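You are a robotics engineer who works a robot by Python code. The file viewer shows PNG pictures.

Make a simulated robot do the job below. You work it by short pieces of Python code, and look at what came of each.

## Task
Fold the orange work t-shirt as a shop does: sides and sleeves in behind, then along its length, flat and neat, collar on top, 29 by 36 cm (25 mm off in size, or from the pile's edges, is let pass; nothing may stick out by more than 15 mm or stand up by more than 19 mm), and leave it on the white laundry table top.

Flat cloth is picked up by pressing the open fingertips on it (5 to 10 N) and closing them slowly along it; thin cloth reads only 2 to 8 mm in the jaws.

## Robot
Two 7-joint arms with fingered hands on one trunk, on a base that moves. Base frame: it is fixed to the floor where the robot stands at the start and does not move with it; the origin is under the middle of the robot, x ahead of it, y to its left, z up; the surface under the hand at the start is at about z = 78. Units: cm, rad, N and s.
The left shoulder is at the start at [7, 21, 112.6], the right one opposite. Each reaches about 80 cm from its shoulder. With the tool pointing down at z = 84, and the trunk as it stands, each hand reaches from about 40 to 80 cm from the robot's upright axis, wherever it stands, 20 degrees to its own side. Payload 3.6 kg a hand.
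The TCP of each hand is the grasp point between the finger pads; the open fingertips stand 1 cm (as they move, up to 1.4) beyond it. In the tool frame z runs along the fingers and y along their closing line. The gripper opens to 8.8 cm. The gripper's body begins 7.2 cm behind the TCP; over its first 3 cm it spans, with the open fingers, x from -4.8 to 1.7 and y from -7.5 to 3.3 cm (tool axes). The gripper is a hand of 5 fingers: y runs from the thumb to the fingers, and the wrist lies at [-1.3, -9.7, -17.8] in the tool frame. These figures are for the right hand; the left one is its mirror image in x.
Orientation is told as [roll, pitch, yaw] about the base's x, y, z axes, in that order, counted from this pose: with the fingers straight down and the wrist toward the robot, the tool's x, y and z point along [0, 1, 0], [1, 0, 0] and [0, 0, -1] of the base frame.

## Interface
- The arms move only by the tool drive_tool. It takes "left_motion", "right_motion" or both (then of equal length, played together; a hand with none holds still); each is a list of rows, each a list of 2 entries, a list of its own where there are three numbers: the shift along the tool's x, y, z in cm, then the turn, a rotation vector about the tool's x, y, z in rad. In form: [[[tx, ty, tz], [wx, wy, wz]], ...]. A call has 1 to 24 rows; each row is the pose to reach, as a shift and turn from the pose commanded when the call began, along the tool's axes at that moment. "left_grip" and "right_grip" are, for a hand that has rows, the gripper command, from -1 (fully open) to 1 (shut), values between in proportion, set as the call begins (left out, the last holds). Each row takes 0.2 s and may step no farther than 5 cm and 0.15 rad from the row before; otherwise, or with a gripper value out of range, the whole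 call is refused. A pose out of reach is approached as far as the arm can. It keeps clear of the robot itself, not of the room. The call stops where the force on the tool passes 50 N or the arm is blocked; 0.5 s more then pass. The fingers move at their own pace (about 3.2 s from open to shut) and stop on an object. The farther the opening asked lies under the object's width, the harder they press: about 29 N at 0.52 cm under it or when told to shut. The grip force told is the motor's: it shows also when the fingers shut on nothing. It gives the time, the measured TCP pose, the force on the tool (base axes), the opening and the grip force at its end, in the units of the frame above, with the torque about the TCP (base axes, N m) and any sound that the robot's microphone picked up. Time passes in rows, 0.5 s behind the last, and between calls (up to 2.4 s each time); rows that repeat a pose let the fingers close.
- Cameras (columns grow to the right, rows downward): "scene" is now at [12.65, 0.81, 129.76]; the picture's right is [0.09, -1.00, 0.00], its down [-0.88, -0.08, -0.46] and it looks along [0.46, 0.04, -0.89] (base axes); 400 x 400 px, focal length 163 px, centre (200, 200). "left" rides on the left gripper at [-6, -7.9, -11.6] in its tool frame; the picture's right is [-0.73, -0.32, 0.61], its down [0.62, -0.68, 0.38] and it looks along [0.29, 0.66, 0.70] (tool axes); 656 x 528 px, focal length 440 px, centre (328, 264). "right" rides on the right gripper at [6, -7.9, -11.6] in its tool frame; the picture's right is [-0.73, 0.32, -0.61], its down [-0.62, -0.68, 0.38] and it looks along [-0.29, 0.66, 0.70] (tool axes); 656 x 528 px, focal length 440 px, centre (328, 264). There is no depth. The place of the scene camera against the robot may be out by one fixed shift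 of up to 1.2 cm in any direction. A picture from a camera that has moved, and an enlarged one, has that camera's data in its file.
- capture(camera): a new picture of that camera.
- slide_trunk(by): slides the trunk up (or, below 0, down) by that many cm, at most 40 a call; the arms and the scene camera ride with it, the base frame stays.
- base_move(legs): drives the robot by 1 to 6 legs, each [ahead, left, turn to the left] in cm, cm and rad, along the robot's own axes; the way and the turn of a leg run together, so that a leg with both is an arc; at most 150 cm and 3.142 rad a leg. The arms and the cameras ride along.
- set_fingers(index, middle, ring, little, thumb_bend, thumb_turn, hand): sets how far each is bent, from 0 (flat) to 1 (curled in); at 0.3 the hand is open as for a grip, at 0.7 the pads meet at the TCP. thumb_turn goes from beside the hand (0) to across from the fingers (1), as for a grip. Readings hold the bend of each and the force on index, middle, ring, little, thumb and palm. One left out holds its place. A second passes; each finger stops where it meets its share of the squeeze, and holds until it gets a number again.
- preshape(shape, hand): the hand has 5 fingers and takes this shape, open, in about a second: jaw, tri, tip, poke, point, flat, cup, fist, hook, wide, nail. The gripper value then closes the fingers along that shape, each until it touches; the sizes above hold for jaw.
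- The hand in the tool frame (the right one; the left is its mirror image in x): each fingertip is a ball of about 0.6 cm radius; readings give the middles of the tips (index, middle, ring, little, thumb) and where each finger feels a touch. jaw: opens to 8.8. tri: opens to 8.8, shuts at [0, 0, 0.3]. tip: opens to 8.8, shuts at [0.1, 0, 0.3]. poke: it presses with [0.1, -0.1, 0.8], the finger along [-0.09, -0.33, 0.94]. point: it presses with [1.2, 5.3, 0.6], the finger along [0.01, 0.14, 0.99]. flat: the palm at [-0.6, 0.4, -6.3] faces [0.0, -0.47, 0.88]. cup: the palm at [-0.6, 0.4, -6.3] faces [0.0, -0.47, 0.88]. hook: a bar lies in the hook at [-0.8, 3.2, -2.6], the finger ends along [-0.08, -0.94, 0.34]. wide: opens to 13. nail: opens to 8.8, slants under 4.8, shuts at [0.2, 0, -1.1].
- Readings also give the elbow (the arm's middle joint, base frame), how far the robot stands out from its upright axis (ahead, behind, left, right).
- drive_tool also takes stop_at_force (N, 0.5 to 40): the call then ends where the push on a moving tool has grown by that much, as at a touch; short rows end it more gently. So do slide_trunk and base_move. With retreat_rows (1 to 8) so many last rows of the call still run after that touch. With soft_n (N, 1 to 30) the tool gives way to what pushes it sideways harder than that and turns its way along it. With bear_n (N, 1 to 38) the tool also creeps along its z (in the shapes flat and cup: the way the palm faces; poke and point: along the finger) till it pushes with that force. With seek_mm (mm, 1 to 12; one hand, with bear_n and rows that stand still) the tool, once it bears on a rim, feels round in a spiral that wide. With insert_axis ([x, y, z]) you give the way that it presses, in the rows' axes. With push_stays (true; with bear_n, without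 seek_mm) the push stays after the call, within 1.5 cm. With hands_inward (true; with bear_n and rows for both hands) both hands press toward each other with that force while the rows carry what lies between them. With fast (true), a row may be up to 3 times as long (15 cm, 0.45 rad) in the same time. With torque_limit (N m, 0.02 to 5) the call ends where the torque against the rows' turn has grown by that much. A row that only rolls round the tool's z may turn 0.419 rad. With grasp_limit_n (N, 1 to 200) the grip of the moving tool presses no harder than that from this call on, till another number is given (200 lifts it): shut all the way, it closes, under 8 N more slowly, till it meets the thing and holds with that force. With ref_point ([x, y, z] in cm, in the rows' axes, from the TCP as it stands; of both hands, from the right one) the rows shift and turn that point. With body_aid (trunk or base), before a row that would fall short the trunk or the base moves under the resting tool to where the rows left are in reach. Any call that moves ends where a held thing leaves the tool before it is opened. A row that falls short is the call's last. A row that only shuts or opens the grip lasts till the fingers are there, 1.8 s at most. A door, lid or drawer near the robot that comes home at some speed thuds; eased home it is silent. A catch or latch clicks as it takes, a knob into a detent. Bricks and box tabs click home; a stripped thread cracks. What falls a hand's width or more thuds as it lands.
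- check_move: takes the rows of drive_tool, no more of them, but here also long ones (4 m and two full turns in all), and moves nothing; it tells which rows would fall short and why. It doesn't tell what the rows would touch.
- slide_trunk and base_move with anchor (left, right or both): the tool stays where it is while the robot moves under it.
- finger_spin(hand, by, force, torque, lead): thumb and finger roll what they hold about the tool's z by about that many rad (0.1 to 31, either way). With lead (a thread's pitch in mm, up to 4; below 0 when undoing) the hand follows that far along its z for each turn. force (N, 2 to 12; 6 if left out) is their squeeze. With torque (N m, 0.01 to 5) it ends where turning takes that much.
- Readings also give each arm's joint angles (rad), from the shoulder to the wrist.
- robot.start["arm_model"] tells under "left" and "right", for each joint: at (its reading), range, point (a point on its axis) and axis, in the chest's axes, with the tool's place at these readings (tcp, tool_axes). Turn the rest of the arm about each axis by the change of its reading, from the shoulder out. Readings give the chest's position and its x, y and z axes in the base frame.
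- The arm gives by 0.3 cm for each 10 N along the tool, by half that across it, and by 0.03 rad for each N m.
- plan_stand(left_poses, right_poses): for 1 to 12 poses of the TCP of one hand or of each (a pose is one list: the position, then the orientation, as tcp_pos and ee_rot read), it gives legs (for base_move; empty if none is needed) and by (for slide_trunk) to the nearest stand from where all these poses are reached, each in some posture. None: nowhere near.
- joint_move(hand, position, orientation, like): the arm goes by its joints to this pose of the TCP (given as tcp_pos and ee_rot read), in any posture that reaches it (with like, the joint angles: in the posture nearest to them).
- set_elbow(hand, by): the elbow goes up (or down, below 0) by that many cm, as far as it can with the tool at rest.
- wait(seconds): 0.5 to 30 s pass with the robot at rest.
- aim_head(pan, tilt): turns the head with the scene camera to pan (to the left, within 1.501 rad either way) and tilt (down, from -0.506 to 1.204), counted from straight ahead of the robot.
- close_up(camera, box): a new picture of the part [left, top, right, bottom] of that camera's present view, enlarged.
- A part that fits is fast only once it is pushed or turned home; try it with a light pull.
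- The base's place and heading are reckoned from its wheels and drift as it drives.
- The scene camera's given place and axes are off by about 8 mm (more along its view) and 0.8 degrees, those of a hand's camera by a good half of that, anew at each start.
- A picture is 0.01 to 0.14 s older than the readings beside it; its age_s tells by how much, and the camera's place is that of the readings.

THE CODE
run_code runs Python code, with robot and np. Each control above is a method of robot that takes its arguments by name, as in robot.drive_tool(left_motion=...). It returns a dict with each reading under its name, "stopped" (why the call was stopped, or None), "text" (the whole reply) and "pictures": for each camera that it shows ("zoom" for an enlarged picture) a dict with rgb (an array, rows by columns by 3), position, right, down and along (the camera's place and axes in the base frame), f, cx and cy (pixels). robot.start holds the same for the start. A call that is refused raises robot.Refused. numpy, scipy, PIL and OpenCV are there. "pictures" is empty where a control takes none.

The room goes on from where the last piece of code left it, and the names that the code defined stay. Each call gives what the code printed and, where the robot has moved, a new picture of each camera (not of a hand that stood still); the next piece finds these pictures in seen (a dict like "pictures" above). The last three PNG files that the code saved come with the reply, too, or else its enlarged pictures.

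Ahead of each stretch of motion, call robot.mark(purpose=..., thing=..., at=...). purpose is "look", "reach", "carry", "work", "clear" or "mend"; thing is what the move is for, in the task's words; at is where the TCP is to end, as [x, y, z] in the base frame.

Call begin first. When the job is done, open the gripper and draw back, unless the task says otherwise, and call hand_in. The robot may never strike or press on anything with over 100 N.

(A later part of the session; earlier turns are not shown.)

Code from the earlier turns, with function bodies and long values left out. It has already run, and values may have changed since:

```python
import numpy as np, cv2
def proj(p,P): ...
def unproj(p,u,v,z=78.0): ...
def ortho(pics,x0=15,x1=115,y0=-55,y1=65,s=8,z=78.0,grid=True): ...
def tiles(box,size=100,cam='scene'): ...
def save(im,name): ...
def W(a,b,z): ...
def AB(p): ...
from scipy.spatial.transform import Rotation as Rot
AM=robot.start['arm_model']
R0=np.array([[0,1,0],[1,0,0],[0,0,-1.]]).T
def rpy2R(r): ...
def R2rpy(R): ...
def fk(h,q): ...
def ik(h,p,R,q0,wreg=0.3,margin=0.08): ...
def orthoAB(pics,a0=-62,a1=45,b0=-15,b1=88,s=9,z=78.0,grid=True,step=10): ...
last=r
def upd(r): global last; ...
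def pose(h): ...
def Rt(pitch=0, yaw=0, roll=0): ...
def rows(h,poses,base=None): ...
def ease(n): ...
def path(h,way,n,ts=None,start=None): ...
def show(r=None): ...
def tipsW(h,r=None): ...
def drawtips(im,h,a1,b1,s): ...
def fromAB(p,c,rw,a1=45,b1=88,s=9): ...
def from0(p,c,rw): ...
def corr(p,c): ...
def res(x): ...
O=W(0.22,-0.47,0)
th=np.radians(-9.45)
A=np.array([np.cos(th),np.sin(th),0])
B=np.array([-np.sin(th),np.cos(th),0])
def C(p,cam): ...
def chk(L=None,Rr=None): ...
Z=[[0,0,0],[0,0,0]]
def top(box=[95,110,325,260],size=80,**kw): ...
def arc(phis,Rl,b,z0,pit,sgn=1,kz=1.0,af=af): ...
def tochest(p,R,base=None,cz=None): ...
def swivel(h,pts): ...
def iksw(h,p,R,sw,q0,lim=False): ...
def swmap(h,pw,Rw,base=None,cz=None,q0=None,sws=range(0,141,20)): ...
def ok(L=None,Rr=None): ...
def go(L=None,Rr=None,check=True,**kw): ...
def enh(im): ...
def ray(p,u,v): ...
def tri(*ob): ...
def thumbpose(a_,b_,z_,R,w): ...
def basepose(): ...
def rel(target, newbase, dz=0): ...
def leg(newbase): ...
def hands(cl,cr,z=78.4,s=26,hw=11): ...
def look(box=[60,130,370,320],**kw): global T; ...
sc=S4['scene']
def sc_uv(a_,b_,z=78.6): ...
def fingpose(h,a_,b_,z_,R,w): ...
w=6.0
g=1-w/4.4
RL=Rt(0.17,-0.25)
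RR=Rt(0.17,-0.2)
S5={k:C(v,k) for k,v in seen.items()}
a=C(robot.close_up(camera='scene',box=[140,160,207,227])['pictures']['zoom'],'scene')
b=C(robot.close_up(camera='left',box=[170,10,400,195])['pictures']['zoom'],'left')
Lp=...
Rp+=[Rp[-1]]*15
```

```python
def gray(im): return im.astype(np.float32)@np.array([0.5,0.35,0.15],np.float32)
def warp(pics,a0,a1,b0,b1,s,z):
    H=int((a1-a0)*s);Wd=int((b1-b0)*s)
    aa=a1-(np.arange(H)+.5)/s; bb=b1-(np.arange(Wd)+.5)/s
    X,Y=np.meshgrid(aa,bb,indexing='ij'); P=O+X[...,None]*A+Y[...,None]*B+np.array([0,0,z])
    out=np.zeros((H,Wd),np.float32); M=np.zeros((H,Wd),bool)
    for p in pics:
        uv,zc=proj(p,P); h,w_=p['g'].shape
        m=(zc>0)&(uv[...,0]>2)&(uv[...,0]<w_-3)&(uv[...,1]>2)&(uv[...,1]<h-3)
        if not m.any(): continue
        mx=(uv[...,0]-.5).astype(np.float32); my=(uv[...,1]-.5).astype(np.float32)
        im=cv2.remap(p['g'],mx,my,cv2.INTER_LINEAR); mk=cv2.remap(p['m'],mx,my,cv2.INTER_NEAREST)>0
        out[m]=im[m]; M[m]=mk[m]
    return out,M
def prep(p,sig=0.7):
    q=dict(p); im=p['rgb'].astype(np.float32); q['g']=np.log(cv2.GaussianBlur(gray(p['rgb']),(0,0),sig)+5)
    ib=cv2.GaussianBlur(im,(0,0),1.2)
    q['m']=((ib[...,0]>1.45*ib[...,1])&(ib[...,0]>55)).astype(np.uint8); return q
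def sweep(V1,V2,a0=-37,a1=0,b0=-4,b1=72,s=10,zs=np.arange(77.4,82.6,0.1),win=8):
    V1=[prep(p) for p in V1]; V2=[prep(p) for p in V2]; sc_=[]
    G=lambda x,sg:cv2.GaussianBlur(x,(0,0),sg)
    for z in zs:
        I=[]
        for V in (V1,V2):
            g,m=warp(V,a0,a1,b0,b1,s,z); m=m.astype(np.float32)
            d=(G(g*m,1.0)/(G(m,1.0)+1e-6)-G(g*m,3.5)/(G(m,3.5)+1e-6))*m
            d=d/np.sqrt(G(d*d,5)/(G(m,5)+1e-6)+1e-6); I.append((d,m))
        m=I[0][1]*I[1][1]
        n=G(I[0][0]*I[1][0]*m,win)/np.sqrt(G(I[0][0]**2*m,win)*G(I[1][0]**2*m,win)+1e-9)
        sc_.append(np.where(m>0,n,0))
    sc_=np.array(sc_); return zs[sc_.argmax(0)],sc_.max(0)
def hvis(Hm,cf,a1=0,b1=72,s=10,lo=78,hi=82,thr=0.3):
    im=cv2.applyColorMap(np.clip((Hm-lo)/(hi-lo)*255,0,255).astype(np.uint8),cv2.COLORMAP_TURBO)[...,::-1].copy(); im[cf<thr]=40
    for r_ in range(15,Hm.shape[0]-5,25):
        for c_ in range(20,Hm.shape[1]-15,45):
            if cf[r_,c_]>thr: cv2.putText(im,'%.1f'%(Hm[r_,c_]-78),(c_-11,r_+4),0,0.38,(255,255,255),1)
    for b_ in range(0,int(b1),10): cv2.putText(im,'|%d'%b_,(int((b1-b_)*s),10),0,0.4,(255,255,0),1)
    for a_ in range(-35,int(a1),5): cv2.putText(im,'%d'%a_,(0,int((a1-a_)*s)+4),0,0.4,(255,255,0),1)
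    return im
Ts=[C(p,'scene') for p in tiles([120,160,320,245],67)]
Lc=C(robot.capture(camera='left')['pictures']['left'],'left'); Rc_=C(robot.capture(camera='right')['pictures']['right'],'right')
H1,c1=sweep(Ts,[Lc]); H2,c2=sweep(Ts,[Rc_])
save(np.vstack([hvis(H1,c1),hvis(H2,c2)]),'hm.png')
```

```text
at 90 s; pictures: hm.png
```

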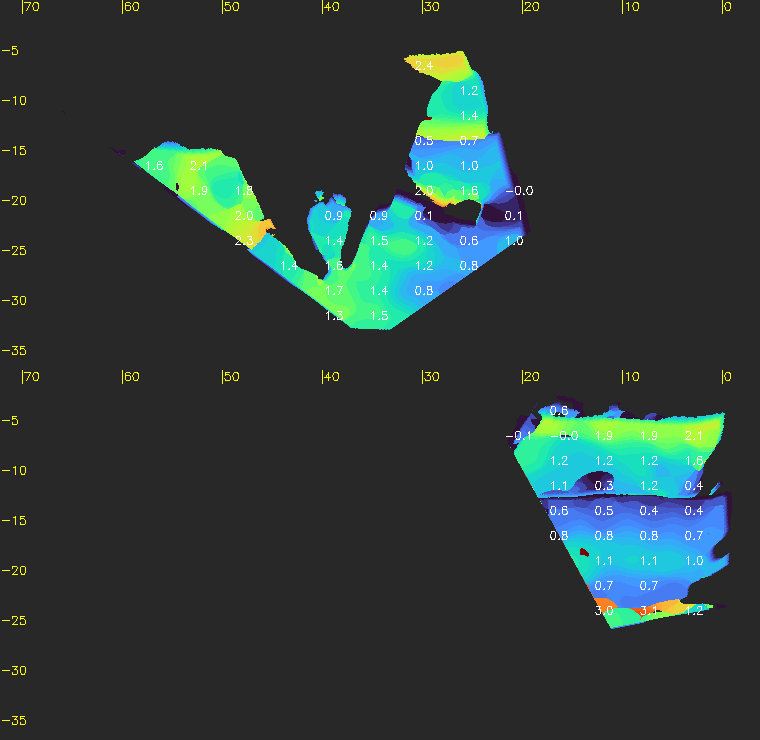

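```python
def bfk(h,Q):
    m=AM[h]; N=len(Q); R=np.tile(np.eye(3),(N,1,1)); t=np.zeros((N,3)); pts=[];axs=[]
    for i in range(7):
        p=np.array(m['point'][i]); ax=np.array(m['axis'][i]); ax=ax/np.linalg.norm(ax)
        pts.append(R@p+t); axs.append(R@ax)
        K=np.array([[0,-ax[2],ax[1]],[ax[2],0,-ax[0]],[-ax[1],ax[0],0]]); d=(Q[:,i]-m['at'][i])[:,None,None]
        Ri=np.eye(3)+np.sin(d)*K+(1-np.cos(d))*(K@K)
        t=np.einsum('nij,nj->ni',R,p-Ri@p)+t; R=R@Ri
    return R@np.array(m['tcp'])+t,R@np.array(m['tool_axes']).T,np.stack(pts,1),np.stack(axs,1)
def bik(h,P,Rg,Q,it=60,mg=0.15):
    rg=np.array(AM[h]['range']); lo=rg[:,0]+mg; hi=rg[:,1]-mg; Q=np.clip(Q.copy(),lo,hi)
    for k in range(it):
        p,R,pts,axs=bfk(h,Q)
        e=np.concatenate([P-p,25*Rot.from_matrix(Rg@R.transpose(0,2,1)).as_rotvec()],1)
        J=np.concatenate([np.cross(axs,p[:,None]-pts),25*axs],2).transpose(0,2,1)
        for _ in range(2):
            dq=np.einsum('nji,nj->ni',J,np.linalg.solve(J@J.transpose(0,2,1)+4*np.eye(6),e[...,None])[...,0])
            blk=((Q<=lo+1e-6)&(dq<0))|((Q>=hi-1e-6)&(dq>0))
            if not blk.any(): break
            J=J*(~blk)[:,None,:]
        dq*=np.minimum(1,0.3/(np.abs(dq).max(1,keepdims=True)+1e-9)); Q=np.clip(Q+dq,lo,hi)
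    p,R,pts,axs=bfk(h,Q)
    return Q,np.linalg.norm(P-p,axis=1)+25*np.linalg.norm(Rot.from_matrix(Rg@R.transpose(0,2,1)).as_rotvec(),axis=1),pts
def Rab(pitch,yaw): return Rot.from_euler('z',yaw).as_matrix()@Rot.from_euler('y',pitch).as_matrix()@R0
def segd(p1,q1,p2,q2):
    s_=np.linspace(0,1,7)[None,:,None]; X=p1[:,None]+s_*(q1-p1)[:,None]; Y=p2[:,None]+s_*(q2-p2)[:,None]
    return np.linalg.norm(X[:,:,None]-Y[:,None],axis=3).min((1,2))
def evalb(Bs,PL,PR,QL=None,QR=None):
    N=len(Bs); Rb=Rot.from_euler('z',Bs[:,2:3]).as_matrix(); cp=np.c_[Bs[:,0]+.25,Bs[:,1],Bs[:,3]]; out={}
    for h,(p,R),Q0 in (('left',PL,QL),('right',PR,QR)):
        if Q0 is None: Q0=np.tile([1.7,0.5,-2.05,1.7,0.9,-0.9,1.4] if h=='left' else [1.7,0.6,-2.05,1.6,-1.6,0.7,-1.8],(N,1))
        Q,e,pts=bik(h,np.einsum('nji,nj->ni',Rb,np.array(p)-cp),Rb.transpose(0,2,1)@R,Q0)
        pw=np.einsum('nij,nkj->nki',Rb,pts)+cp[:,None]; T_=lambda v:np.tile(np.array(p)+R@np.array(v),(N,1)); sx=1 if h=='right' else -1
        caps=[(pw[:,1],pw[:,3],7),(pw[:,3],pw[:,5],5.5),(pw[:,5],pw[:,6],5),(pw[:,6],T_([-1.5*sx,-1,-7]),4.5),(T_([-1*sx,0,-7]),T_([-1*sx,0,0]),3),(T_([6*sx,-7.9,-11.6]),T_([6*sx,-9,-14]),2.5)]
        out[h]=(Q,e,pw,caps)
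    cl=np.min([segd(a_[0],a_[1],b_[0],b_[1])-a_[2]-b_[2] for a_ in out['left'][3] for b_ in out['right'][3]],0)
    wall=np.min([np.minimum(c[0][:,1],c[1][:,1])-c[2] for c in out['right'][3]+out['left'][3]],0)+15.5
    return out['left'][1],out['right'][1],cl,wall,out['left'][0],out['right'][0],out
import itertools
Bs=np.array(list(itertools.product([-76,-70,-64,-58],[24,30,36,42,48,54,60,66],[0.3,0,-0.3,-0.6,-0.9],[116,123,130])),float)
def table(tag,PL,PR):
    eL,eR,cl,wall,QL,QR,_=evalb(Bs,PL,PR); good=(eL<0.3)&(eR<0.3)&(cl>2)&(wall>3)
    print(tag,'n ok',good.sum(),'L',(eL<0.3).sum(),'R',(eR<0.3).sum()); return good
GG={}
for nm,yl,yr,pr in [('same',-1.5,-1.3,0.5),('opp',-1.5,1.4,-0.5)]:
    GG[nm]=[table(nm+' start',((-6.5,62.5,79.2),Rab(0,yl)),((-28,63.5,79.2),Rab(0,yr))),
            table(nm+' apex',((-6.5,34.3,106.5),Rab(0,yl)),((-29,34.3,106.5),Rab(0,yr))),
            table(nm+' end',((-7,6,82),Rab(0.45,yl)),((-30,6,82),Rab(pr,yr)))]
    g_=GG[nm]
    print(' start&apex',Bs[g_[0]&g_[1]].tolist()[:60]); print(' apex&end',Bs[g_[2]&g_[1]].tolist()[:60])
```

```text
same start n ok 1 L 235 R 1
same apex n ok 75 L 321 R 95
same end n ok 14 L 55 R 399
 start&apex []
 apex&end []
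opp start n ok 57 L 235 R 122
opp apex n ok 31 L 321 R 41
opp end n ok 0 L 55 R 34
 start&apex []
 apex&end []
at 90 s; pictures: none, as the robot has not moved
```

```python
import time
def Rtl(tilt,yaw):  # yaw about z, then tilt about the table's a axis (+: fingers point to +b)
    return Rot.from_euler('x',tilt).as_matrix()@Rab(0,yaw)
Bs=np.array(list(itertools.product([-72,-66,-60,-55],[34,40,46,52,58,64],[0.6,0.3,0,-0.3,-0.6],[116,123,130])),float)
def phases(fb):
    return [(62.5,79.2,0),(fb+18,101,-0.1),(fb,107,0.1),(fb-15,94,0.3),(fb-28,82,0.45)]
def search(tag,aL,yL,aR,yR,fb,dy=(0,0)):
    good=np.ones(len(Bs),bool); QL=QR=None; cnt=[]; G=[]
    ph=phases(fb)
    for i,(b_,z_,tl) in enumerate(ph):
        u=i/(len(ph)-1)
        eL,eR,cl,wall,QL,QR,_=evalb(Bs,((aL,b_,z_),Rtl(tl,yL+dy[0]*u)),((aR,b_,z_),Rtl(tl,yR+dy[1]*u)))
        g_=(eL<0.3)&(eR<0.3)&(cl>1)&(wall>2); G.append(g_); cnt.append((int((eL<.3).sum()),int((eR<.3).sum()),int(g_.sum())))
    allg=np.all(G,0); rest=np.all(G[1:],0)
    print(tag,yL,yR,fb,cnt,'all',allg.sum(),'rest',rest.sum(),Bs[allg if allg.any() else rest].tolist()[:6]); return G
t0=time.time()
for fb in (52,):
    for yL,yR in [(-1.4,1.4),(-1.0,1.0),(-0.7,0.7),(-0.4,0.4),(-1.0,0.0),(-0.7,-0.5)]:
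        search('Lfar',-8.5,yL,-26.5,yR,fb)
    for yL,yR in [(-1.4,1.4),(-1.0,1.0),(-0.7,0.7),(-0.4,0.4),(0,1.0),(0.5,0.9)]:
        search('Lnear',-26.5,yL,-8.5,yR,fb)
print(time.time()-t0)
```

```text
Lfar -1.4 1.4 52 [(229, 167, 88), (257, 146, 85), (270, 86, 69), (187, 129, 70), (75, 88, 6)] all 0 rest 0 []
Lfar -1.0 1.0 52 [(273, 152, 111), (311, 178, 135), (278, 151, 126), (202, 167, 100), (86, 201, 28)] all 0 rest 0 []
Lfar -0.7 0.7 52 [(284, 116, 93), (316, 156, 126), (277, 162, 142), (201, 166, 108), (84, 241, 41)] all 0 rest 0 []
Lfar -0.4 0.4 52 [(301, 102, 80), (313, 130, 100), (261, 157, 132), (182, 156, 103), (73, 257, 37)] all 0 rest 0 []
Lfar -1.0 0.0 52 [(273, 75, 38), (311, 79, 47), (278, 150, 130), (202, 134, 108), (86, 215, 54)] all 0 rest 0 []
Lfar -0.7 -0.5 52 [(284, 16, 6), (316, 25, 15), (277, 141, 110), (201, 143, 117), (84, 186, 49)] all 0 rest 0 []
Lnear -1.4 1.4 52 [(332, 47, 45), (261, 24, 24), (226, 18, 11), (219, 75, 17), (132, 73, 21)] all 0 rest 0 []
Lnear -1.0 1.0 52 [(325, 142, 131), (228, 136, 97), (196, 107, 62), (204, 128, 56), (122, 154, 42)] all 0 rest 0 []
Lnear -0.7 0.7 52 [(318, 157, 139), (193, 169, 115), (168, 212, 115), (174, 168, 67), (83, 209, 26)] all 0 rest 0 []
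Lnear -0.4 0.4 52 [(303, 151, 132), (163, 164, 102), (149, 249, 128), (123, 218, 73), (37, 213, 8)] all 0 rest 0 []
Lnear 0 1.0 52 [(245, 142, 96), (133, 136, 70), (137, 107, 42), (37, 128, 8), (0, 154, 0)] all 0 rest 0 []
Lnear 0.5 0.9 52 [(124, 151, 54), (127, 155, 83), (109, 146, 59), (3, 140, 0), (0, 179, 0)] all 0 rest 0 []
15.958349227905273
at 90 s; pictures: none, as the robot has not moved
```

```python
Bs=np.array(list(itertools.product([-68,-63,-58,-54],[38,43,48,53,58,63],[0.4,0.2,0,-0.2,-0.4,-0.6],[117,123,129])),float)
def phases(fb):
    return [(62.5,79.2,0),(62,105,0),(fb,107,0.1),(fb-15,94,0.25),(fb-28,82,0.35)]
def search(tag,aL,yL,aR,yR,fb,dy=(0,0)):
    QL=QR=None; cnt=[]; G=[]; ph=phases(fb)
    for i,(b_,z_,tl) in enumerate(ph):
        u=i/(len(ph)-1)
        eL,eR,cl,wall,QL,QR,_=evalb(Bs,((aL,b_,z_),Rtl(tl,yL+dy[0]*u)),((aR,b_,z_),Rtl(tl,yR+dy[1]*u)))
        g_=(eL<0.4)&(eR<0.4)&(cl>1)&(wall>2); G.append(g_); cnt.append(int(g_.sum()))
    allg=np.all(G,0); f4=np.all(G[:4],0); mid=np.all(G[1:4],0); rest=np.all(G[1:],0)
    pick=allg if allg.any() else f4 if f4.any() else mid
    print(tag,yL,yR,dy,cnt,'all',allg.sum(),'first4',f4.sum(),'mid',mid.sum(),'rest',rest.sum(),Bs[pick].tolist()[:5]); return G
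for yL,yR in [(-1.4,1.4),(-1.2,1.2),(-1.0,1.0),(-0.7,0.7),(-0.4,0.4),(-1.0,0.0)]:
    search('Lfar',-8.5,yL,-26.5,yR,52)
for yL,yR in [(-1.3,1.1),(-1.0,1.0),(-0.7,0.7)]:
    search('Lnear',-26.5,yL,-8.5,yR,52)
search('Lfar',-8.5,-1.3,-26.5,1.2,52,(0,-0.6)); search('Lnear',-26.5,-1.0,-8.5,1.1,52,(-0.4,-0.5))
```

```text
Lfar -1.4 1.4 (0, 0) [184, 155, 109, 85, 2] all 0 first4 14 mid 19 rest 0 [[-63.0, 38.0, 0.2, 123.0], [-63.0, 38.0, 0.0, 117.0], [-63.0, 38.0, 0.0, 123.0], [-63.0, 43.0, 0.0, 129.0], [-58.0, 38.0, 0.2, 129.0]]
Lfar -1.2 1.2 (0, 0) [205, 228, 152, 110, 18] all 2 first4 30 mid 39 rest 2 [[-58.0, 43.0, -0.2, 129.0], [-54.0, 43.0, -0.2, 129.0]]
Lfar -1.0 1.0 (0, 0) [186, 236, 179, 133, 46] all 4 first4 35 mid 47 rest 7 [[-63.0, 43.0, -0.2, 123.0], [-63.0, 43.0, -0.2, 129.0], [-58.0, 43.0, -0.2, 123.0], [-58.0, 48.0, -0.4, 129.0]]
Lfar -0.7 0.7 (0, 0) [134, 207, 183, 151, 62] all 0 first4 34 mid 57 rest 3 [[-68.0, 38.0, 0.2, 123.0], [-68.0, 38.0, 0.2, 129.0], [-68.0, 38.0, 0.0, 117.0], [-68.0, 43.0, 0.0, 117.0], [-68.0, 43.0, 0.0, 123.0]]
Lfar -0.4 0.4 (0, 0) [115, 180, 160, 144, 78] all 0 first4 27 mid 43 rest 0 [[-68.0, 43.0, 0.0, 123.0], [-68.0, 48.0, 0.0, 123.0], [-68.0, 48.0, 0.0, 129.0], [-68.0, 48.0, -0.2, 117.0], [-68.0, 48.0, -0.2, 123.0]]
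Lfar -1.0 0.0 (0, 0) [55, 147, 165, 123, 98] all 0 first4 18 mid 26 rest 0 [[-68.0, 48.0, 0.0, 123.0], [-68.0, 53.0, -0.2, 117.0], [-68.0, 53.0, -0.2, 123.0], [-68.0, 58.0, -0.2, 117.0], [-68.0, 58.0, -0.2, 123.0]]
Lnear -1.3 1.1 (0, 0) [143, 80, 50, 45, 42] all 0 first4 14 mid 18 rest 1 [[-58.0, 38.0, 0.4, 117.0], [-58.0, 38.0, 0.4, 123.0], [-58.0, 38.0, 0.4, 129.0], [-58.0, 38.0, 0.2, 117.0], [-58.0, 43.0, 0.4, 129.0]]
Lnear -1.0 1.0 (0, 0) [164, 77, 53, 56, 50] all 0 first4 9 mid 13 rest 2 [[-63.0, 38.0, 0.4, 117.0], [-63.0, 38.0, 0.4, 123.0], [-63.0, 38.0, 0.4, 129.0], [-63.0, 43.0, 0.4, 129.0], [-58.0, 38.0, 0.4, 117.0]]
Lnear -0.7 0.7 (0, 0) [177, 97, 132, 103, 46] all 0 first4 21 mid 26 rest 0 [[-68.0, 38.0, 0.4, 117.0], [-68.0, 38.0, 0.4, 123.0], [-68.0, 38.0, 0.4, 129.0], [-68.0, 38.0, 0.2, 117.0], [-68.0, 43.0, 0.4, 117.0]]
Lfar -1.3 1.2 (0, -0.6) [199, 234, 201, 144, 66] all 6 first4 39 mid 59 rest 11 [[-63.0, 43.0, -0.2, 123.0], [-58.0, 43.0, -0.2, 129.0], [-58.0, 48.0, -0.4, 123.0], [-58.0, 48.0, -0.4, 129.0], [-58.0, 53.0, -0.4, 123.0]]
Lnear -1.0 1.1 (-0.4, -0.5) [140, 91, 123, 128, 1] all 0 first4 20 mid 36 rest 1 [[-68.0, 43.0, 0.4, 117.0], [-63.0, 38.0, 0.4, 117.0], [-63.0, 38.0, 0.4, 123.0], [-63.0, 43.0, 0.4, 117.0], [-63.0, 43.0, 0.4, 123.0]]
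at 90 s; pictures: none, as the robot has not moved
```

```python
def WP(a_,b_,z_,tilt,yaw): return (W(a_,b_,z_),Rot.from_euler('z',th).as_matrix()@Rtl(tilt,yaw))
def seq(fb,bl,yL,yR,yRe,tlE=0.35):
    L=[WP(-12,52,90,0,-0.8),WP(-8.2,62.8,84,0,yL),WP(-8.2,62.8,79.2,0,yL),WP(-8.2,63.5,92,-0.1,yL),WP(-8.2,bl,105,0,yL),WP(-8.2,fb,107,0.1,yL),WP(-8.4,fb-8,101,0.15,yL),WP(-8.6,fb-15,94,0.25,yL),WP(-8.8,fb-22,87,0.3,yL),WP(-9,fb-28,82,tlE,yL)]
    ys=np.linspace(yR,yRe,5)
    R_=[WP(-27,36,92,0,0.6),WP(-26.8,63.3,84,0,yR),WP(-26.8,63.3,79.2,0,yR),WP(-26.8,64,92,-0.1,yR),WP(-26.8,bl,105,0,yR),WP(-27,fb,107,0.1,ys[0]),WP(-27.3,fb-8,101,0.15,ys[1]),WP(-27.6,fb-15,94,0.25,ys[2]),WP(-27.8,fb-22,87,0.3,ys[3]),WP(-28,fb-28,82,tlE,ys[4])]
    return L,R_
cz0=last['chest position'][2]
for nb,cz in [((-60,45,-0.22),126),((-60,45,-0.22),122),((-58,48,-0.35),126),((-63,43,-0.15),125)]:
    L,R_=seq(53,63.5,-1.3,1.3,0.9)
    print(nb,cz); ok([rel(p,nb,cz-cz0) for p in L],[rel(p,nb,cz-cz0) for p in R_])
```

```text
(-60, 45, -0.22) 126
['every row is in reach']
(-60, 45, -0.22) 122
['every row is in reach']
(-58, 48, -0.35) 126
['left hand would fall short: row 2 (row 2: joint 3 at its end (1 is at the shoulder); short by 3.0 cm and 0.122 rad; another posture of the arm reaches the last pose; with body_aid the robot looks for a place from which the rows are in reach)']
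(-63, 43, -0.15) 125
['every row is in reach']
at 90 s; pictures: scene
```

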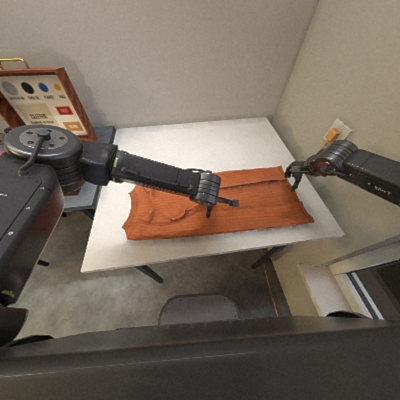

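```python
nb=(-61,44.5,-0.2)
robot.mark(purpose='reach',thing='shoulders of the t-shirt',at=list(W(-8.2,62.8,86)))
r=upd(robot.slide_trunk(by=8.5))
n=20
Lp=path('left',[rel(WP(-12,52,90,0,-0.8),nb),rel(WP(-8.2,62.8,86,0,-1.3),nb)],n)
Rp=path('right',[rel(WP(-24,30,93,0,0.45),nb),rel(WP(-26.8,63.3,86,0,1.3),nb)],n)
print(max(np.linalg.norm(Rp[i+1][0]-Rp[i][0]) for i in range(n-1)))
go(Lp,Rp,left_grip=0.1,right_grip=0.1); show(); print(last['stands out'])
r=upd(robot.base_move(legs=[leg(nb)])); show()
```

```text
4.221043982459765
['every row is in reach']
t 97.1 stopped: None base [-68.02  46.28] -0.074 chest z 123.98
left ab [-17.91  71.1   86.02] rpy [-0.   -0.   -1.17] F [-0.35  0.25 -0.2 ] w 3.93 g 0.1 ff [0.1, 0.0, 0.1, 0.1, 0.1, 0.1] elbow [-42.14  91.82 120.4 ]
   q [1.419, 1.121, -2.026, 1.607, 2.171, -0.522, -1.1] tips [[-0.49, 2.49, 0.26], [0.83, 2.56, 0.37], [2.46, 2.56, 0.13], [3.61, 2.78, -1.04], [-0.06, -2.57, 0.23]]
right ab [-36.44  69.26  86.26] rpy [-0.   -0.01  1.42] F [-1.38  0.99  0.9 ] w 3.78 g 0.1 ff [0.0, 0.0, 0.1, 0.0, 0.0, 0.1] elbow [-37.44  30.06 107.2 ]
   q [0.986, -0.147, -1.693, 1.517, -2.32, 0.883, -2.862] tips [[0.52, 2.64, 0.41], [-0.87, 2.61, 0.41], [-2.25, 2.67, -0.01], [-3.63, 2.85, -0.95], [-0.02, -2.58, 0.32]]
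["left joints allow a turn about the tool's z of: [1.745, -0.175]", "right joints allow a turn about the tool's z of: [0.873, -0.175]"]
[54.0, 27.0, 55.0, 27.0]
t 99.0 stopped: None base [-61.24  44.08] -0.197 chest z 123.98
left ab [-8.32 62.94 86.07] rpy [-0.  -0.  -1.3] F [ 0.44 -0.23 -0.5 ] w 3.93 g 0.1 ff [0.0, 0.1, 0.0, 0.1, 0.0, 0.0] elbow [-29.7  86.5 120.4]
   q [1.419, 1.122, -2.026, 1.607, 2.171, -0.522, -1.101] tips [[-0.49, 2.49, 0.26], [0.83, 2.56, 0.37], [2.46, 2.56, 0.13], [3.61, 2.78, -1.04], [-0.06, -2.57, 0.23]]
right ab [-26.88  63.38  86.25] rpy [-0.   -0.01  1.3 ] F [-1.2 -0.1  0.4] w 3.78 g 0.2 ff [0.0, 0.0, 0.1, 0.0, 0.0, 0.1] elbow [-32.67  24.57 107.2 ]
   q [0.986, -0.147, -1.693, 1.515, -2.318, 0.881, -2.864] tips [[0.52, 2.64, 0.41], [-0.87, 2.61, 0.41], [-2.25, 2.67, -0.01], [-3.63, 2.85, -0.95], [-0.02, -2.58, 0.32]]
at 99 s; pictures: scene, right, left
```

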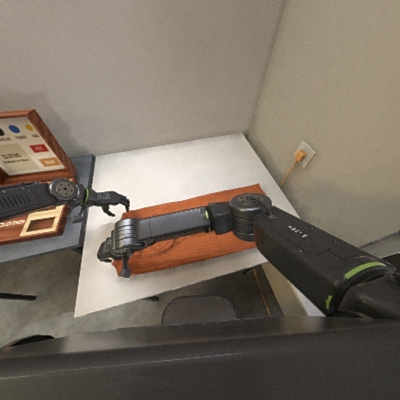

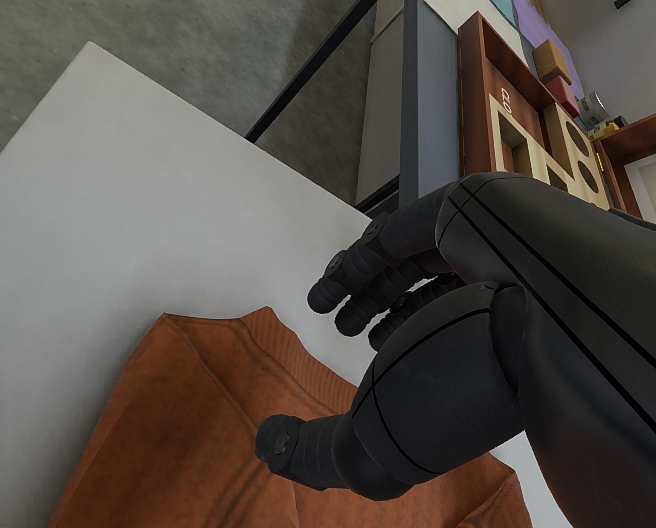

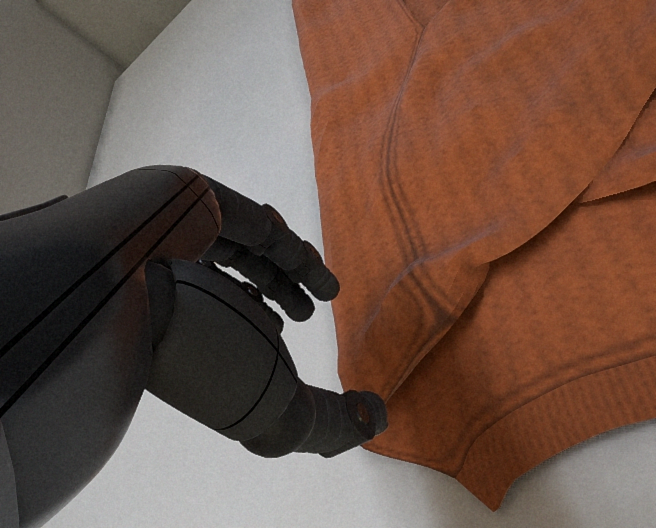

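```python
hands((-12,60),(-24,62),z=78.9,s=26,hw=12)
look([70,160,320,300],a0=-42,a1=10)
```

```text
at 99 s; pictures: h.png, o.png
```

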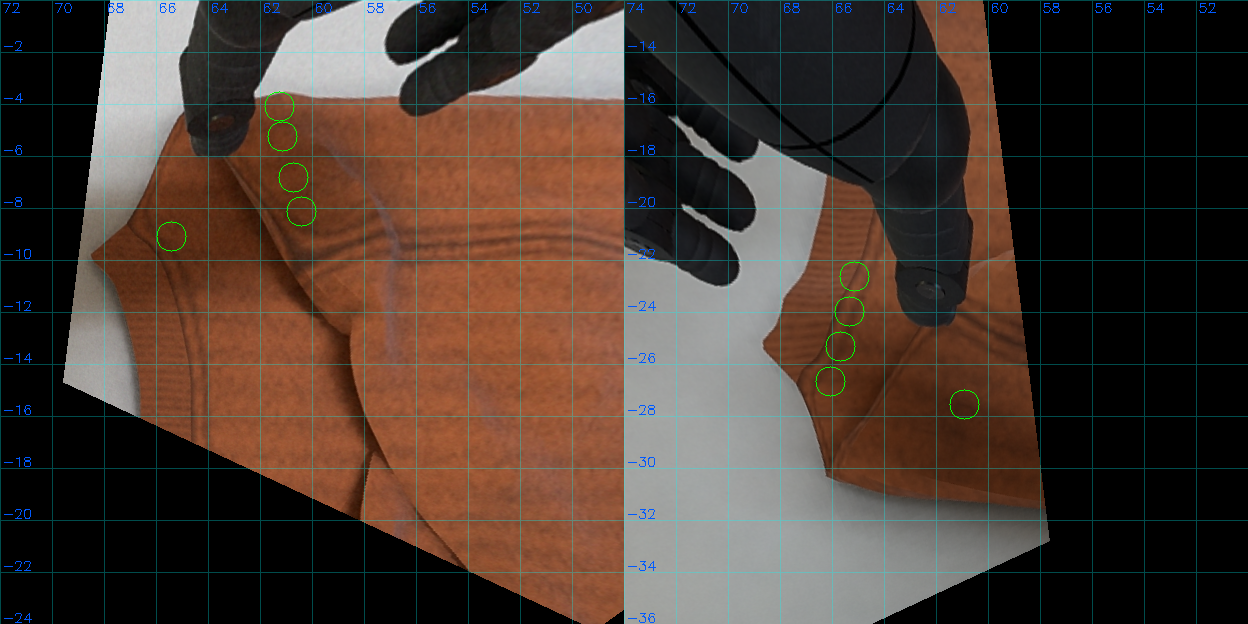

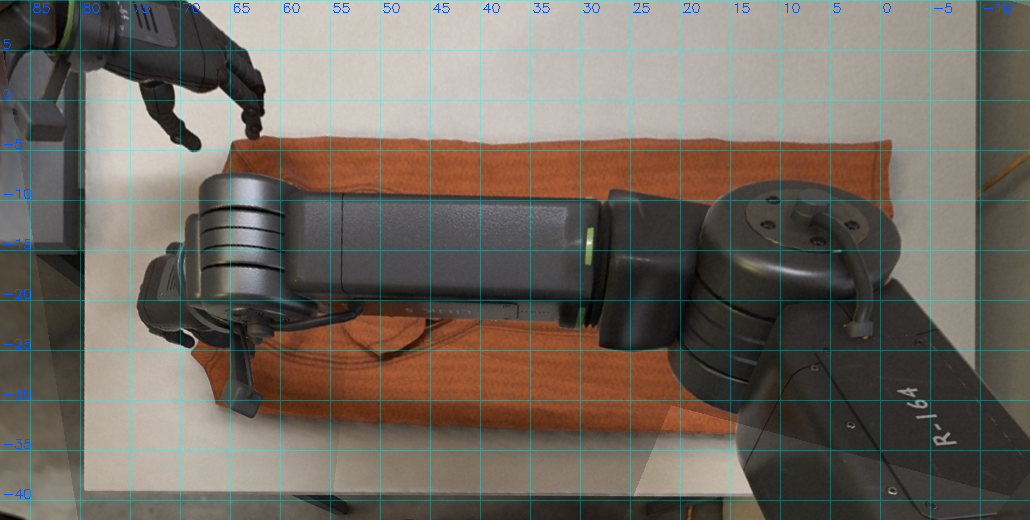

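```python
robot.mark(purpose='reach',thing='shoulders of the t-shirt',at=list(W(-8.4,62.7,79.2)))
go(path('left',[WP(-8.4,62.7,79.9,0,-1.3)],5),path('right',[WP(-26.8,63.2,79.9,0,1.3)],5))
r=upd(robot.drive_tool(left_motion=[Z]*5,right_motion=[Z]*5,bear_n=7)); show()
robot.mark(purpose='work',thing='pinch the shoulders of the t-shirt',at=list(W(-8.4,62.7,79.2)))
r=upd(robot.drive_tool(left_motion=[Z]*9,right_motion=[Z]*9,bear_n=7,left_grip=1,right_grip=1,grasp_limit_n=13)); show()
```

```text
['every row is in reach']
t 102.1 stopped: None base [-61.24  44.08] -0.197 chest z 124.05
left ab [-8.32 62.65 79.33] rpy [-0.  -0.  -1.3] F [0.08 0.72 7.  ] w 3.82 g 0.0 ff [0.0, 0.1, 0.0, 0.0, 0.0, 0.0] elbow [-28.73  84.32 116.1 ]
   q [1.18, 1.016, -1.913, 1.426, 2.281, -0.466, -1.293] tips [[-0.52, 2.53, 0.37], [0.83, 2.56, 0.37], [2.32, 2.61, 0.1], [3.61, 2.78, -1.04], [-0.06, -2.57, 0.23]]
right ab [-26.83  63.21  79.27] rpy [ 0.  -0.   1.3] F [-1.53  0.05  5.7 ] w 3.87 g 0.0 ff [0.0, 0.0, 0.1, 0.0, 0.1, 0.0] elbow [-35.4   25.73 103.8 ]
   q [0.834, -0.166, -1.716, 1.316, -2.365, 0.761, -3.0] tips [[0.52, 2.64, 0.41], [-0.87, 2.61, 0.41], [-2.25, 2.67, -0.01], [-3.63, 2.85, -0.95], [-0.04, -2.71, 0.32]]
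["left joints allow a turn about the tool's z of: [1.745, -0.349]", "right joints allow a turn about the tool's z of: [0.698, 0.0]"]
t 105.8 stopped: None base [-61.24  44.08] -0.197 chest z 124.04
left ab [-8.33 62.63 79.37] rpy [-0.   0.  -1.3] F [-0.18  0.48  7.1 ] w 0.0 g 12.6 ff [0.0, 0.0, 0.0, 0.0, 0.1, 0.0] elbow [-28.63  84.34 116.1 ]
   q [1.182, 1.014, -1.915, 1.428, 2.271, -0.468, -1.283] tips [[-0.48, 0.42, 0.45], [0.83, 0.39, 0.36], [2.36, -0.2, 0.05], [3.43, 0.03, -0.99], [0.12, -0.63, 0.4]]
right ab [-26.8   63.17  79.26] rpy [ 0.  -0.   1.3] F [-1.71 -0.69  7.  ] w 0.0 g 12.7 ff [0.0, 0.0, 0.0, 0.0, 0.1, 0.0] elbow [-35.42  25.83 103.8 ]
   q [0.838, -0.168, -1.717, 1.311, -2.358, 0.759, -3.004] tips [[0.77, -0.25, 0.15], [-1.14, -0.02, 0.39], [-2.18, -0.2, -0.02], [-3.55, -0.04, -0.98], [-0.03, -1.08, 0.34]]
["left joints allow a turn about the tool's z of: [1.745, -0.349]", "right joints allow a turn about the tool's z of: [0.698, 0.0]"]
at 106 s; pictures: scene, right, left
```

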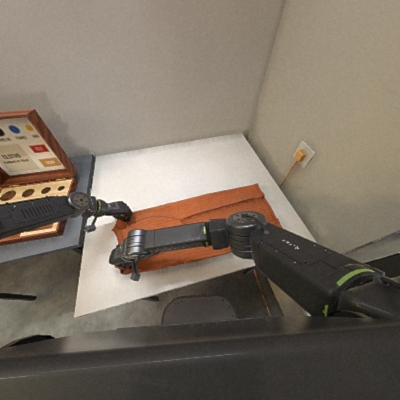

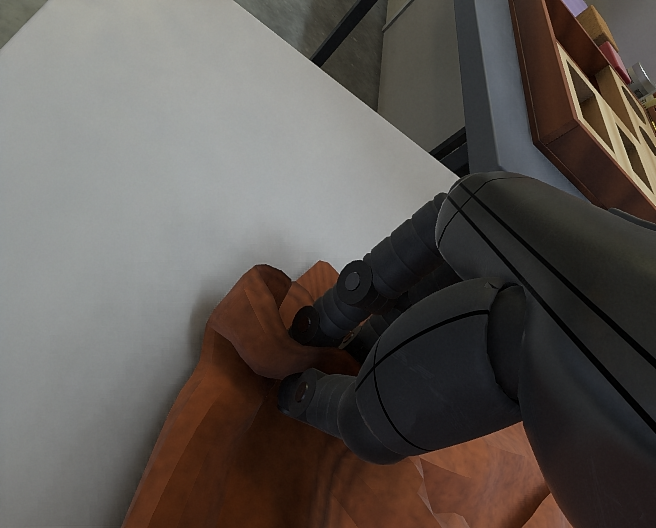

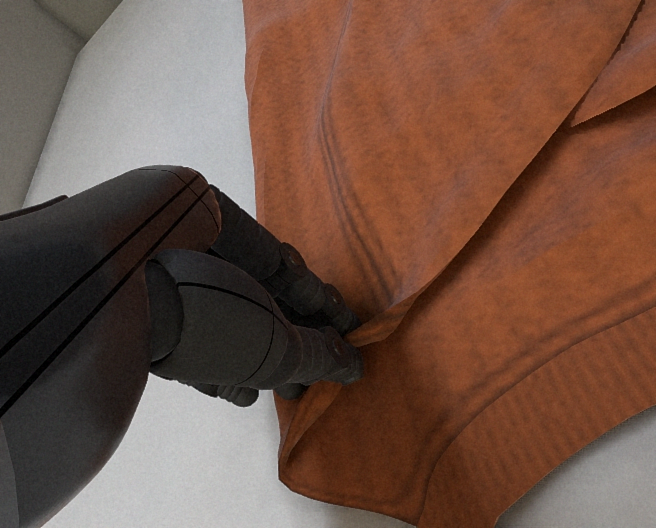

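```python
hands((-12,61),(-26,62),z=78.9,s=30,hw=10)
b=C(robot.close_up(camera='left',box=[230,270,500,500])['pictures']['zoom'],'left')
a=C(robot.close_up(camera='scene',box=[95,190,162,257])['pictures']['zoom'],'scene')
save(np.hstack([cv2.resize(enh(a['rgb']),(700,700),interpolation=cv2.INTER_CUBIC),cv2.resize(enh(b['rgb']),(870,700),interpolation=cv2.INTER_CUBIC)]),'z.png')
```

```text
at 106 s; pictures: h.png, z.png
```

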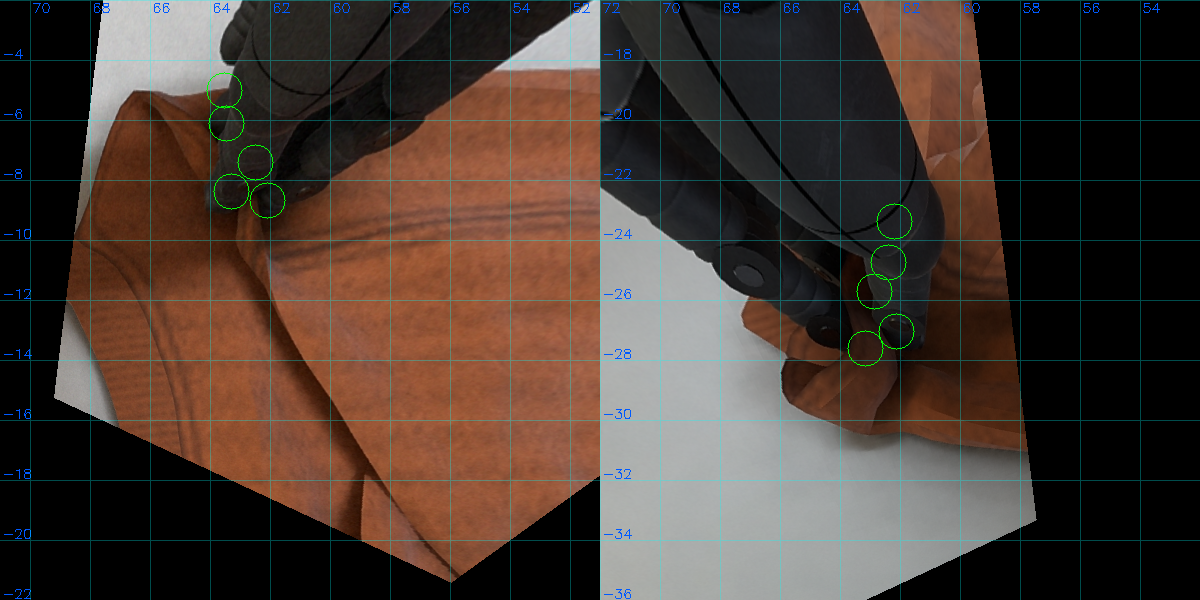

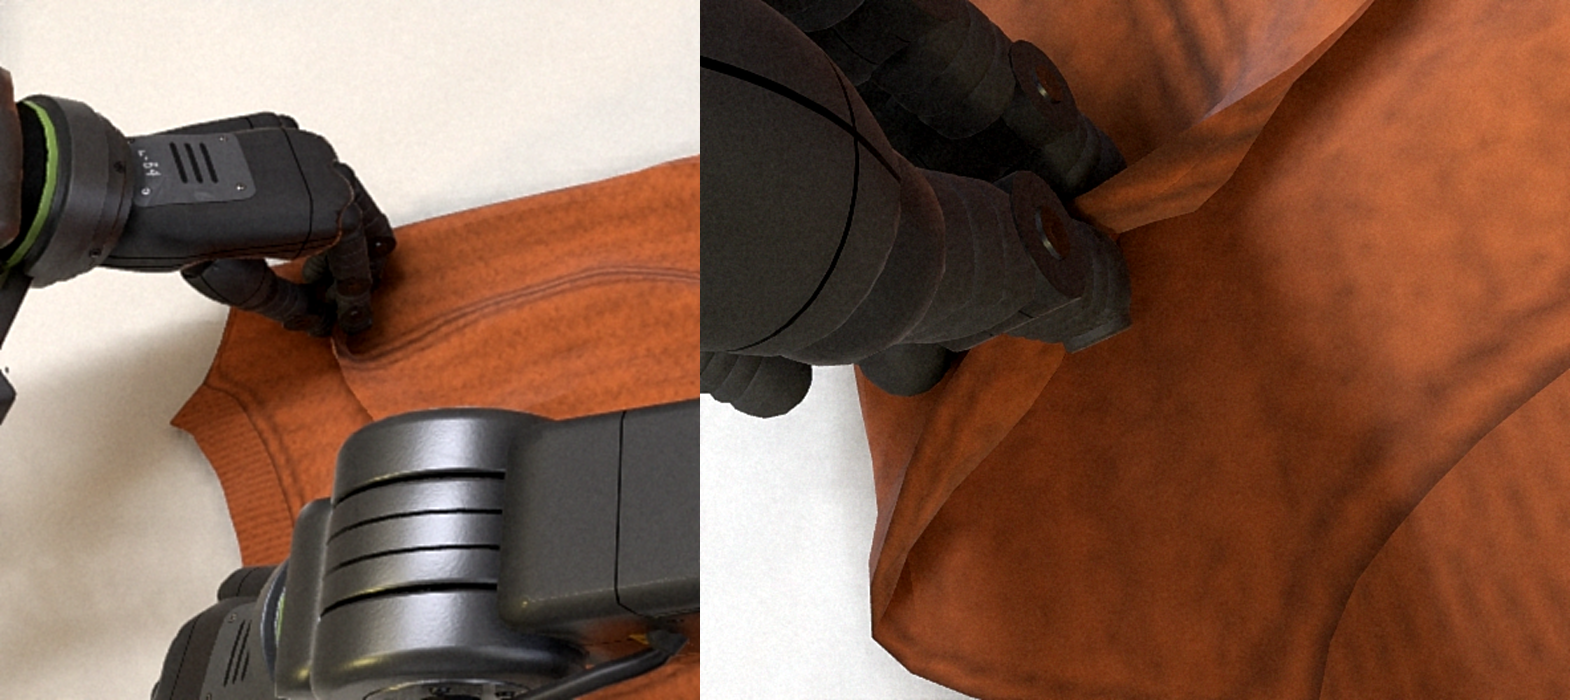

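```python
robot.mark(purpose='mend',thing='far shoulder of the t-shirt, gripped anew',at=list(W(-8.6,64.1,79.3)))
Lp=path('left',[(W(-8.35,62.9,80.2),Rt(-0.02,-1.3)),(W(-8.5,63.7,81.3),Rt(-0.06,-1.33)),(W(-8.6,64.1,81.0),Rt(-0.08,-1.35))],8,ts=[0,0.35,0.8,1])
go(Lp,None,left_grip=0.05); show()
hands((-12,62),(-26,62),z=78.9,s=30,hw=10)
```

```text
['every row is in reach']
t 107.8 stopped: None base [-61.24  44.08] -0.197 chest z 124.04
left ab [-8.68 64.15 80.67] rpy [ 0.   -0.08 -1.35] F [ 0.36 -0.35 -0.2 ] w 4.21 g 0.0 ff [0.0, 0.0, 0.0, 0.0, 0.0, 0.0] elbow [-30.52  85.95 115.8 ]
   q [1.091, 1.086, -1.773, 1.422, 2.386, -0.564, -1.494] tips [[-0.54, 2.71, 0.27], [0.85, 2.66, 0.32], [2.34, 2.68, 0.03], [3.59, 2.89, -1.07], [-0.02, -2.69, 0.29]]
right ab [-26.78  63.2   79.26] rpy [ 0.  -0.   1.3] F [-1.91 -0.72  7.3 ] w 0.0 g 12.7 ff [0.1, 0.1, 0.0, 0.0, 0.0, 0.0] elbow [-35.4   25.73 103.8 ]
   q [0.838, -0.168, -1.717, 1.314, -2.36, 0.759, -3.002] tips [[0.95, -0.23, 0.21], [-1.14, -0.02, 0.39], [-2.18, -0.2, -0.02], [-3.55, -0.04, -0.98], [-0.03, -1.08, 0.34]]
["left joints allow a turn about the tool's z of: [2.094, -0.873]"]
at 108 s; pictures: scene, left, h.png
```

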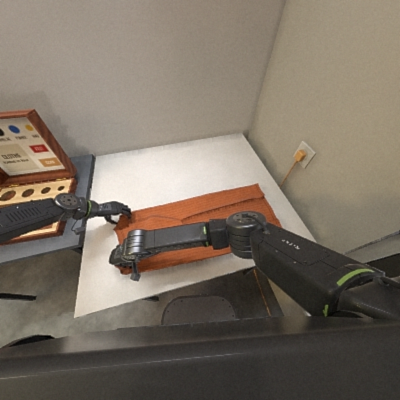

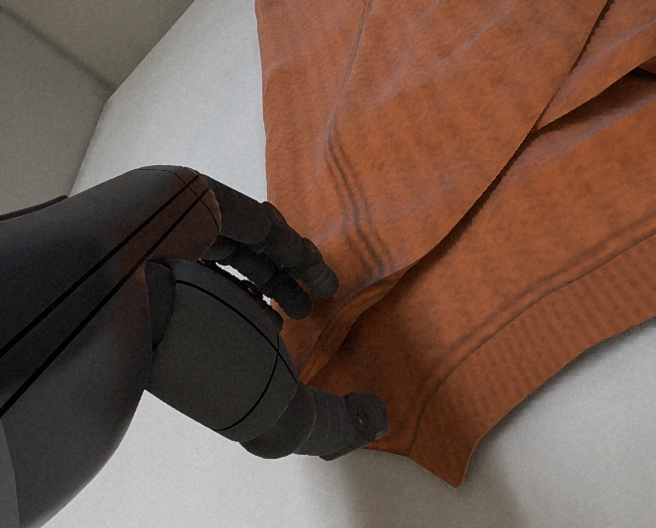

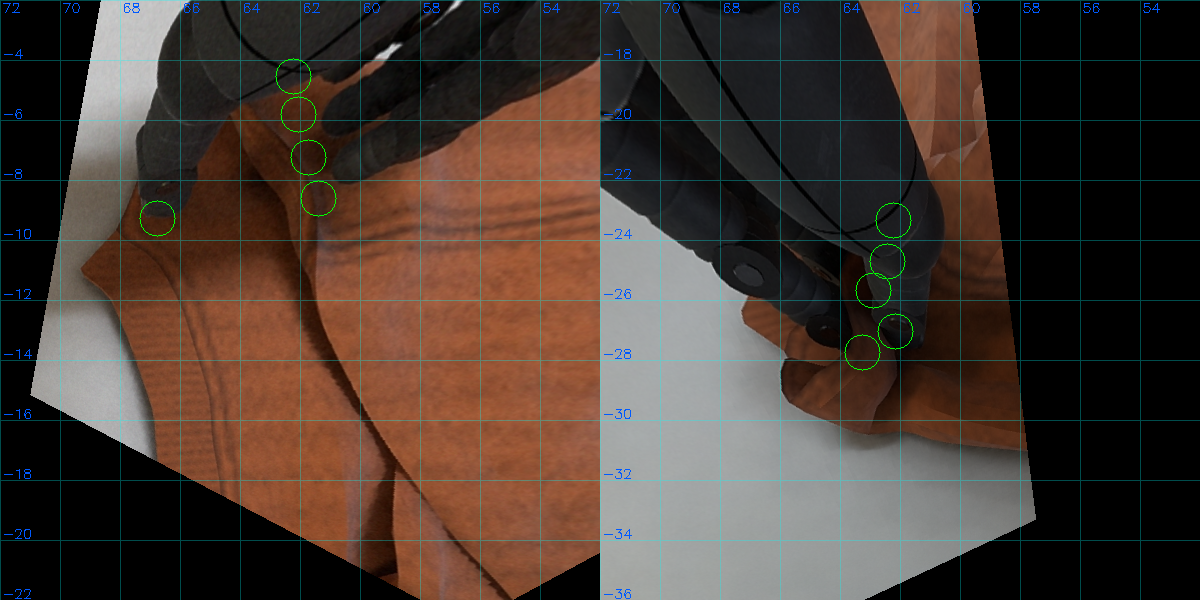

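```python
robot.mark(purpose='mend',thing='far shoulder of the t-shirt, gripped anew',at=list(W(-8.6,63.8,79.3)))
go(path('left',[(W(-8.6,63.8,79.8),Rt(-0.08,-1.35))],2))
r=upd(robot.drive_tool(left_motion=[Z]*5,bear_n=8)); show()
r=upd(robot.drive_tool(left_motion=[Z]*9,bear_n=8,left_grip=1,grasp_limit_n=12)); show()
```

```text
['every row is in reach']
t 110.0 stopped: None base [-61.24  44.08] -0.197 chest z 124.04
left ab [-8.52 63.71 79.28] rpy [-0.   -0.08 -1.36] F [-0.9   0.56  7.7 ] w 4.24 g 0.1 ff [0.0, 0.0, 0.0, 0.1, 0.0, 0.0] elbow [-30.08  85.11 114.7 ]
   q [1.047, 1.044, -1.747, 1.365, 2.402, -0.569, -1.527] tips [[-0.54, 2.71, 0.27], [0.85, 2.66, 0.32], [2.34, 2.68, 0.03], [3.59, 2.89, -1.07], [0.0, -2.69, 0.22]]
right ab [-26.79  63.19  79.26] rpy [ 0.  -0.   1.3] F [-1.87 -0.92  7.3 ] w 0.0 g 13.1 ff [0.0, 0.0, 0.0, 0.0, 0.0, 0.0] elbow [-35.42  25.83 103.8 ]
   q [0.836, -0.168, -1.717, 1.311, -2.358, 0.757, -3.005] tips [[0.73, -0.22, 0.28], [-1.14, -0.02, 0.39], [-2.18, -0.2, -0.02], [-3.55, -0.04, -0.98], [-0.02, -1.08, 0.27]]
["left joints allow a turn about the tool's z of: [1.92, -0.698]"]
t 114.0 stopped: None base [-61.24  44.08] -0.197 chest z 124.04
left ab [-8.54 63.61 79.34] rpy [-0.   -0.09 -1.36] F [-1.84 -1.73  8.6 ] w 0.0 g 12.4 ff [0.0, 0.0, 0.0, 0.0, 0.0, 0.1] elbow [-30.19  85.2  114.6 ]
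   q [1.038, 1.045, -1.735, 1.363, 2.412, -0.572, -1.541] tips [[-0.22, 0.11, 0.34], [0.94, 0.27, 0.36], [2.28, -0.13, 0.02], [3.55, -0.02, -1.0], [0.41, -1.19, 0.29]]
right ab [-26.79  63.18  79.26] rpy [ 0.  -0.   1.3] F [-1.   -0.07  6.4 ] w 0.0 g 13.2 ff [0.0, 0.1, 0.1, 0.0, 0.0, 0.0] elbow [-35.42  25.83 103.8 ]
   q [0.836, -0.169, -1.717, 1.309, -2.358, 0.757, -3.005] tips [[0.73, -0.22, 0.28], [-1.14, -0.02, 0.39], [-2.18, -0.2, -0.02], [-3.55, -0.04, -0.98], [-0.02, -1.08, 0.27]]
["left joints allow a turn about the tool's z of: [1.92, -0.698]"]
at 114 s; pictures: scene, left
```

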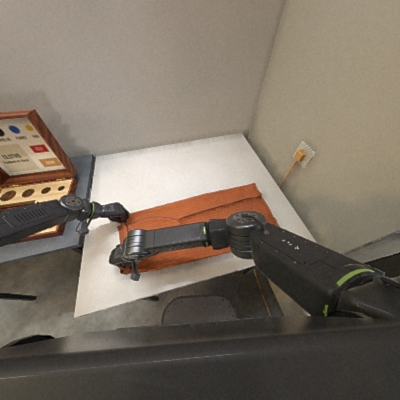

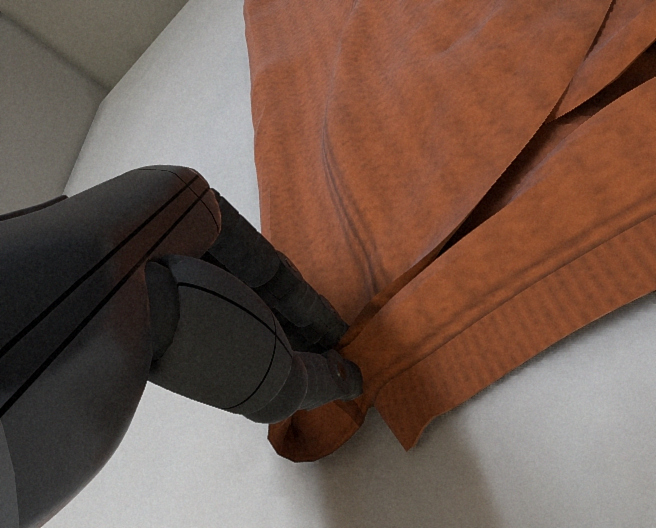

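```python
robot.mark(purpose='work',thing='fold the t-shirt along its length',at=list(W(-8.3,63.6,92)))
n=7
go(path('left',[WP(-8.3,63.6,92,-0.1,-1.33)],n),path('right',[WP(-27.0,63.8,92,-0.1,1.3)],n)); show()
look([70,160,320,300],a0=-42,a1=10)
```

```text
['every row is in reach']
t 116.0 stopped: None base [-61.24  44.08] -0.197 chest z 123.97
left ab [-8.29 63.68 91.63] rpy [-0.03 -0.09 -1.33] F [-0.95 -0.36 -0.8 ] w 0.0 g 12.2 ff [0.0, 0.0, 0.0, 0.1, 0.0, 0.0] elbow [-32.4   88.68 120.8 ]
   q [1.372, 1.241, -1.812, 1.662, 2.206, -0.691, -1.145] tips [[-0.22, 0.11, 0.34], [0.88, 0.22, 0.44], [2.28, -0.13, 0.02], [3.55, -0.02, -1.0], [0.41, -1.19, 0.29]]
right ab [-27.    63.77  91.67] rpy [-0.03  0.1   1.3 ] F [ 0.16  0.23 -0.3 ] w 0.0 g 13.0 ff [0.0, 0.0, 0.0, 0.0, 0.1, 0.0] elbow [-31.51  26.69 109.4 ]
   q [1.052, -0.222, -1.592, 1.557, -2.258, 1.134, -2.855] tips [[0.86, -0.26, 0.22], [-1.14, -0.02, 0.39], [-2.18, -0.2, -0.02], [-3.55, -0.04, -0.98], [-0.1, -0.86, 0.16]]
["left joints allow a turn about the tool's z of: [1.571, -0.349]", "right joints allow a turn about the tool's z of: [0.698, -0.175]"]
at 116 s; pictures: scene, right, left, o.png
```

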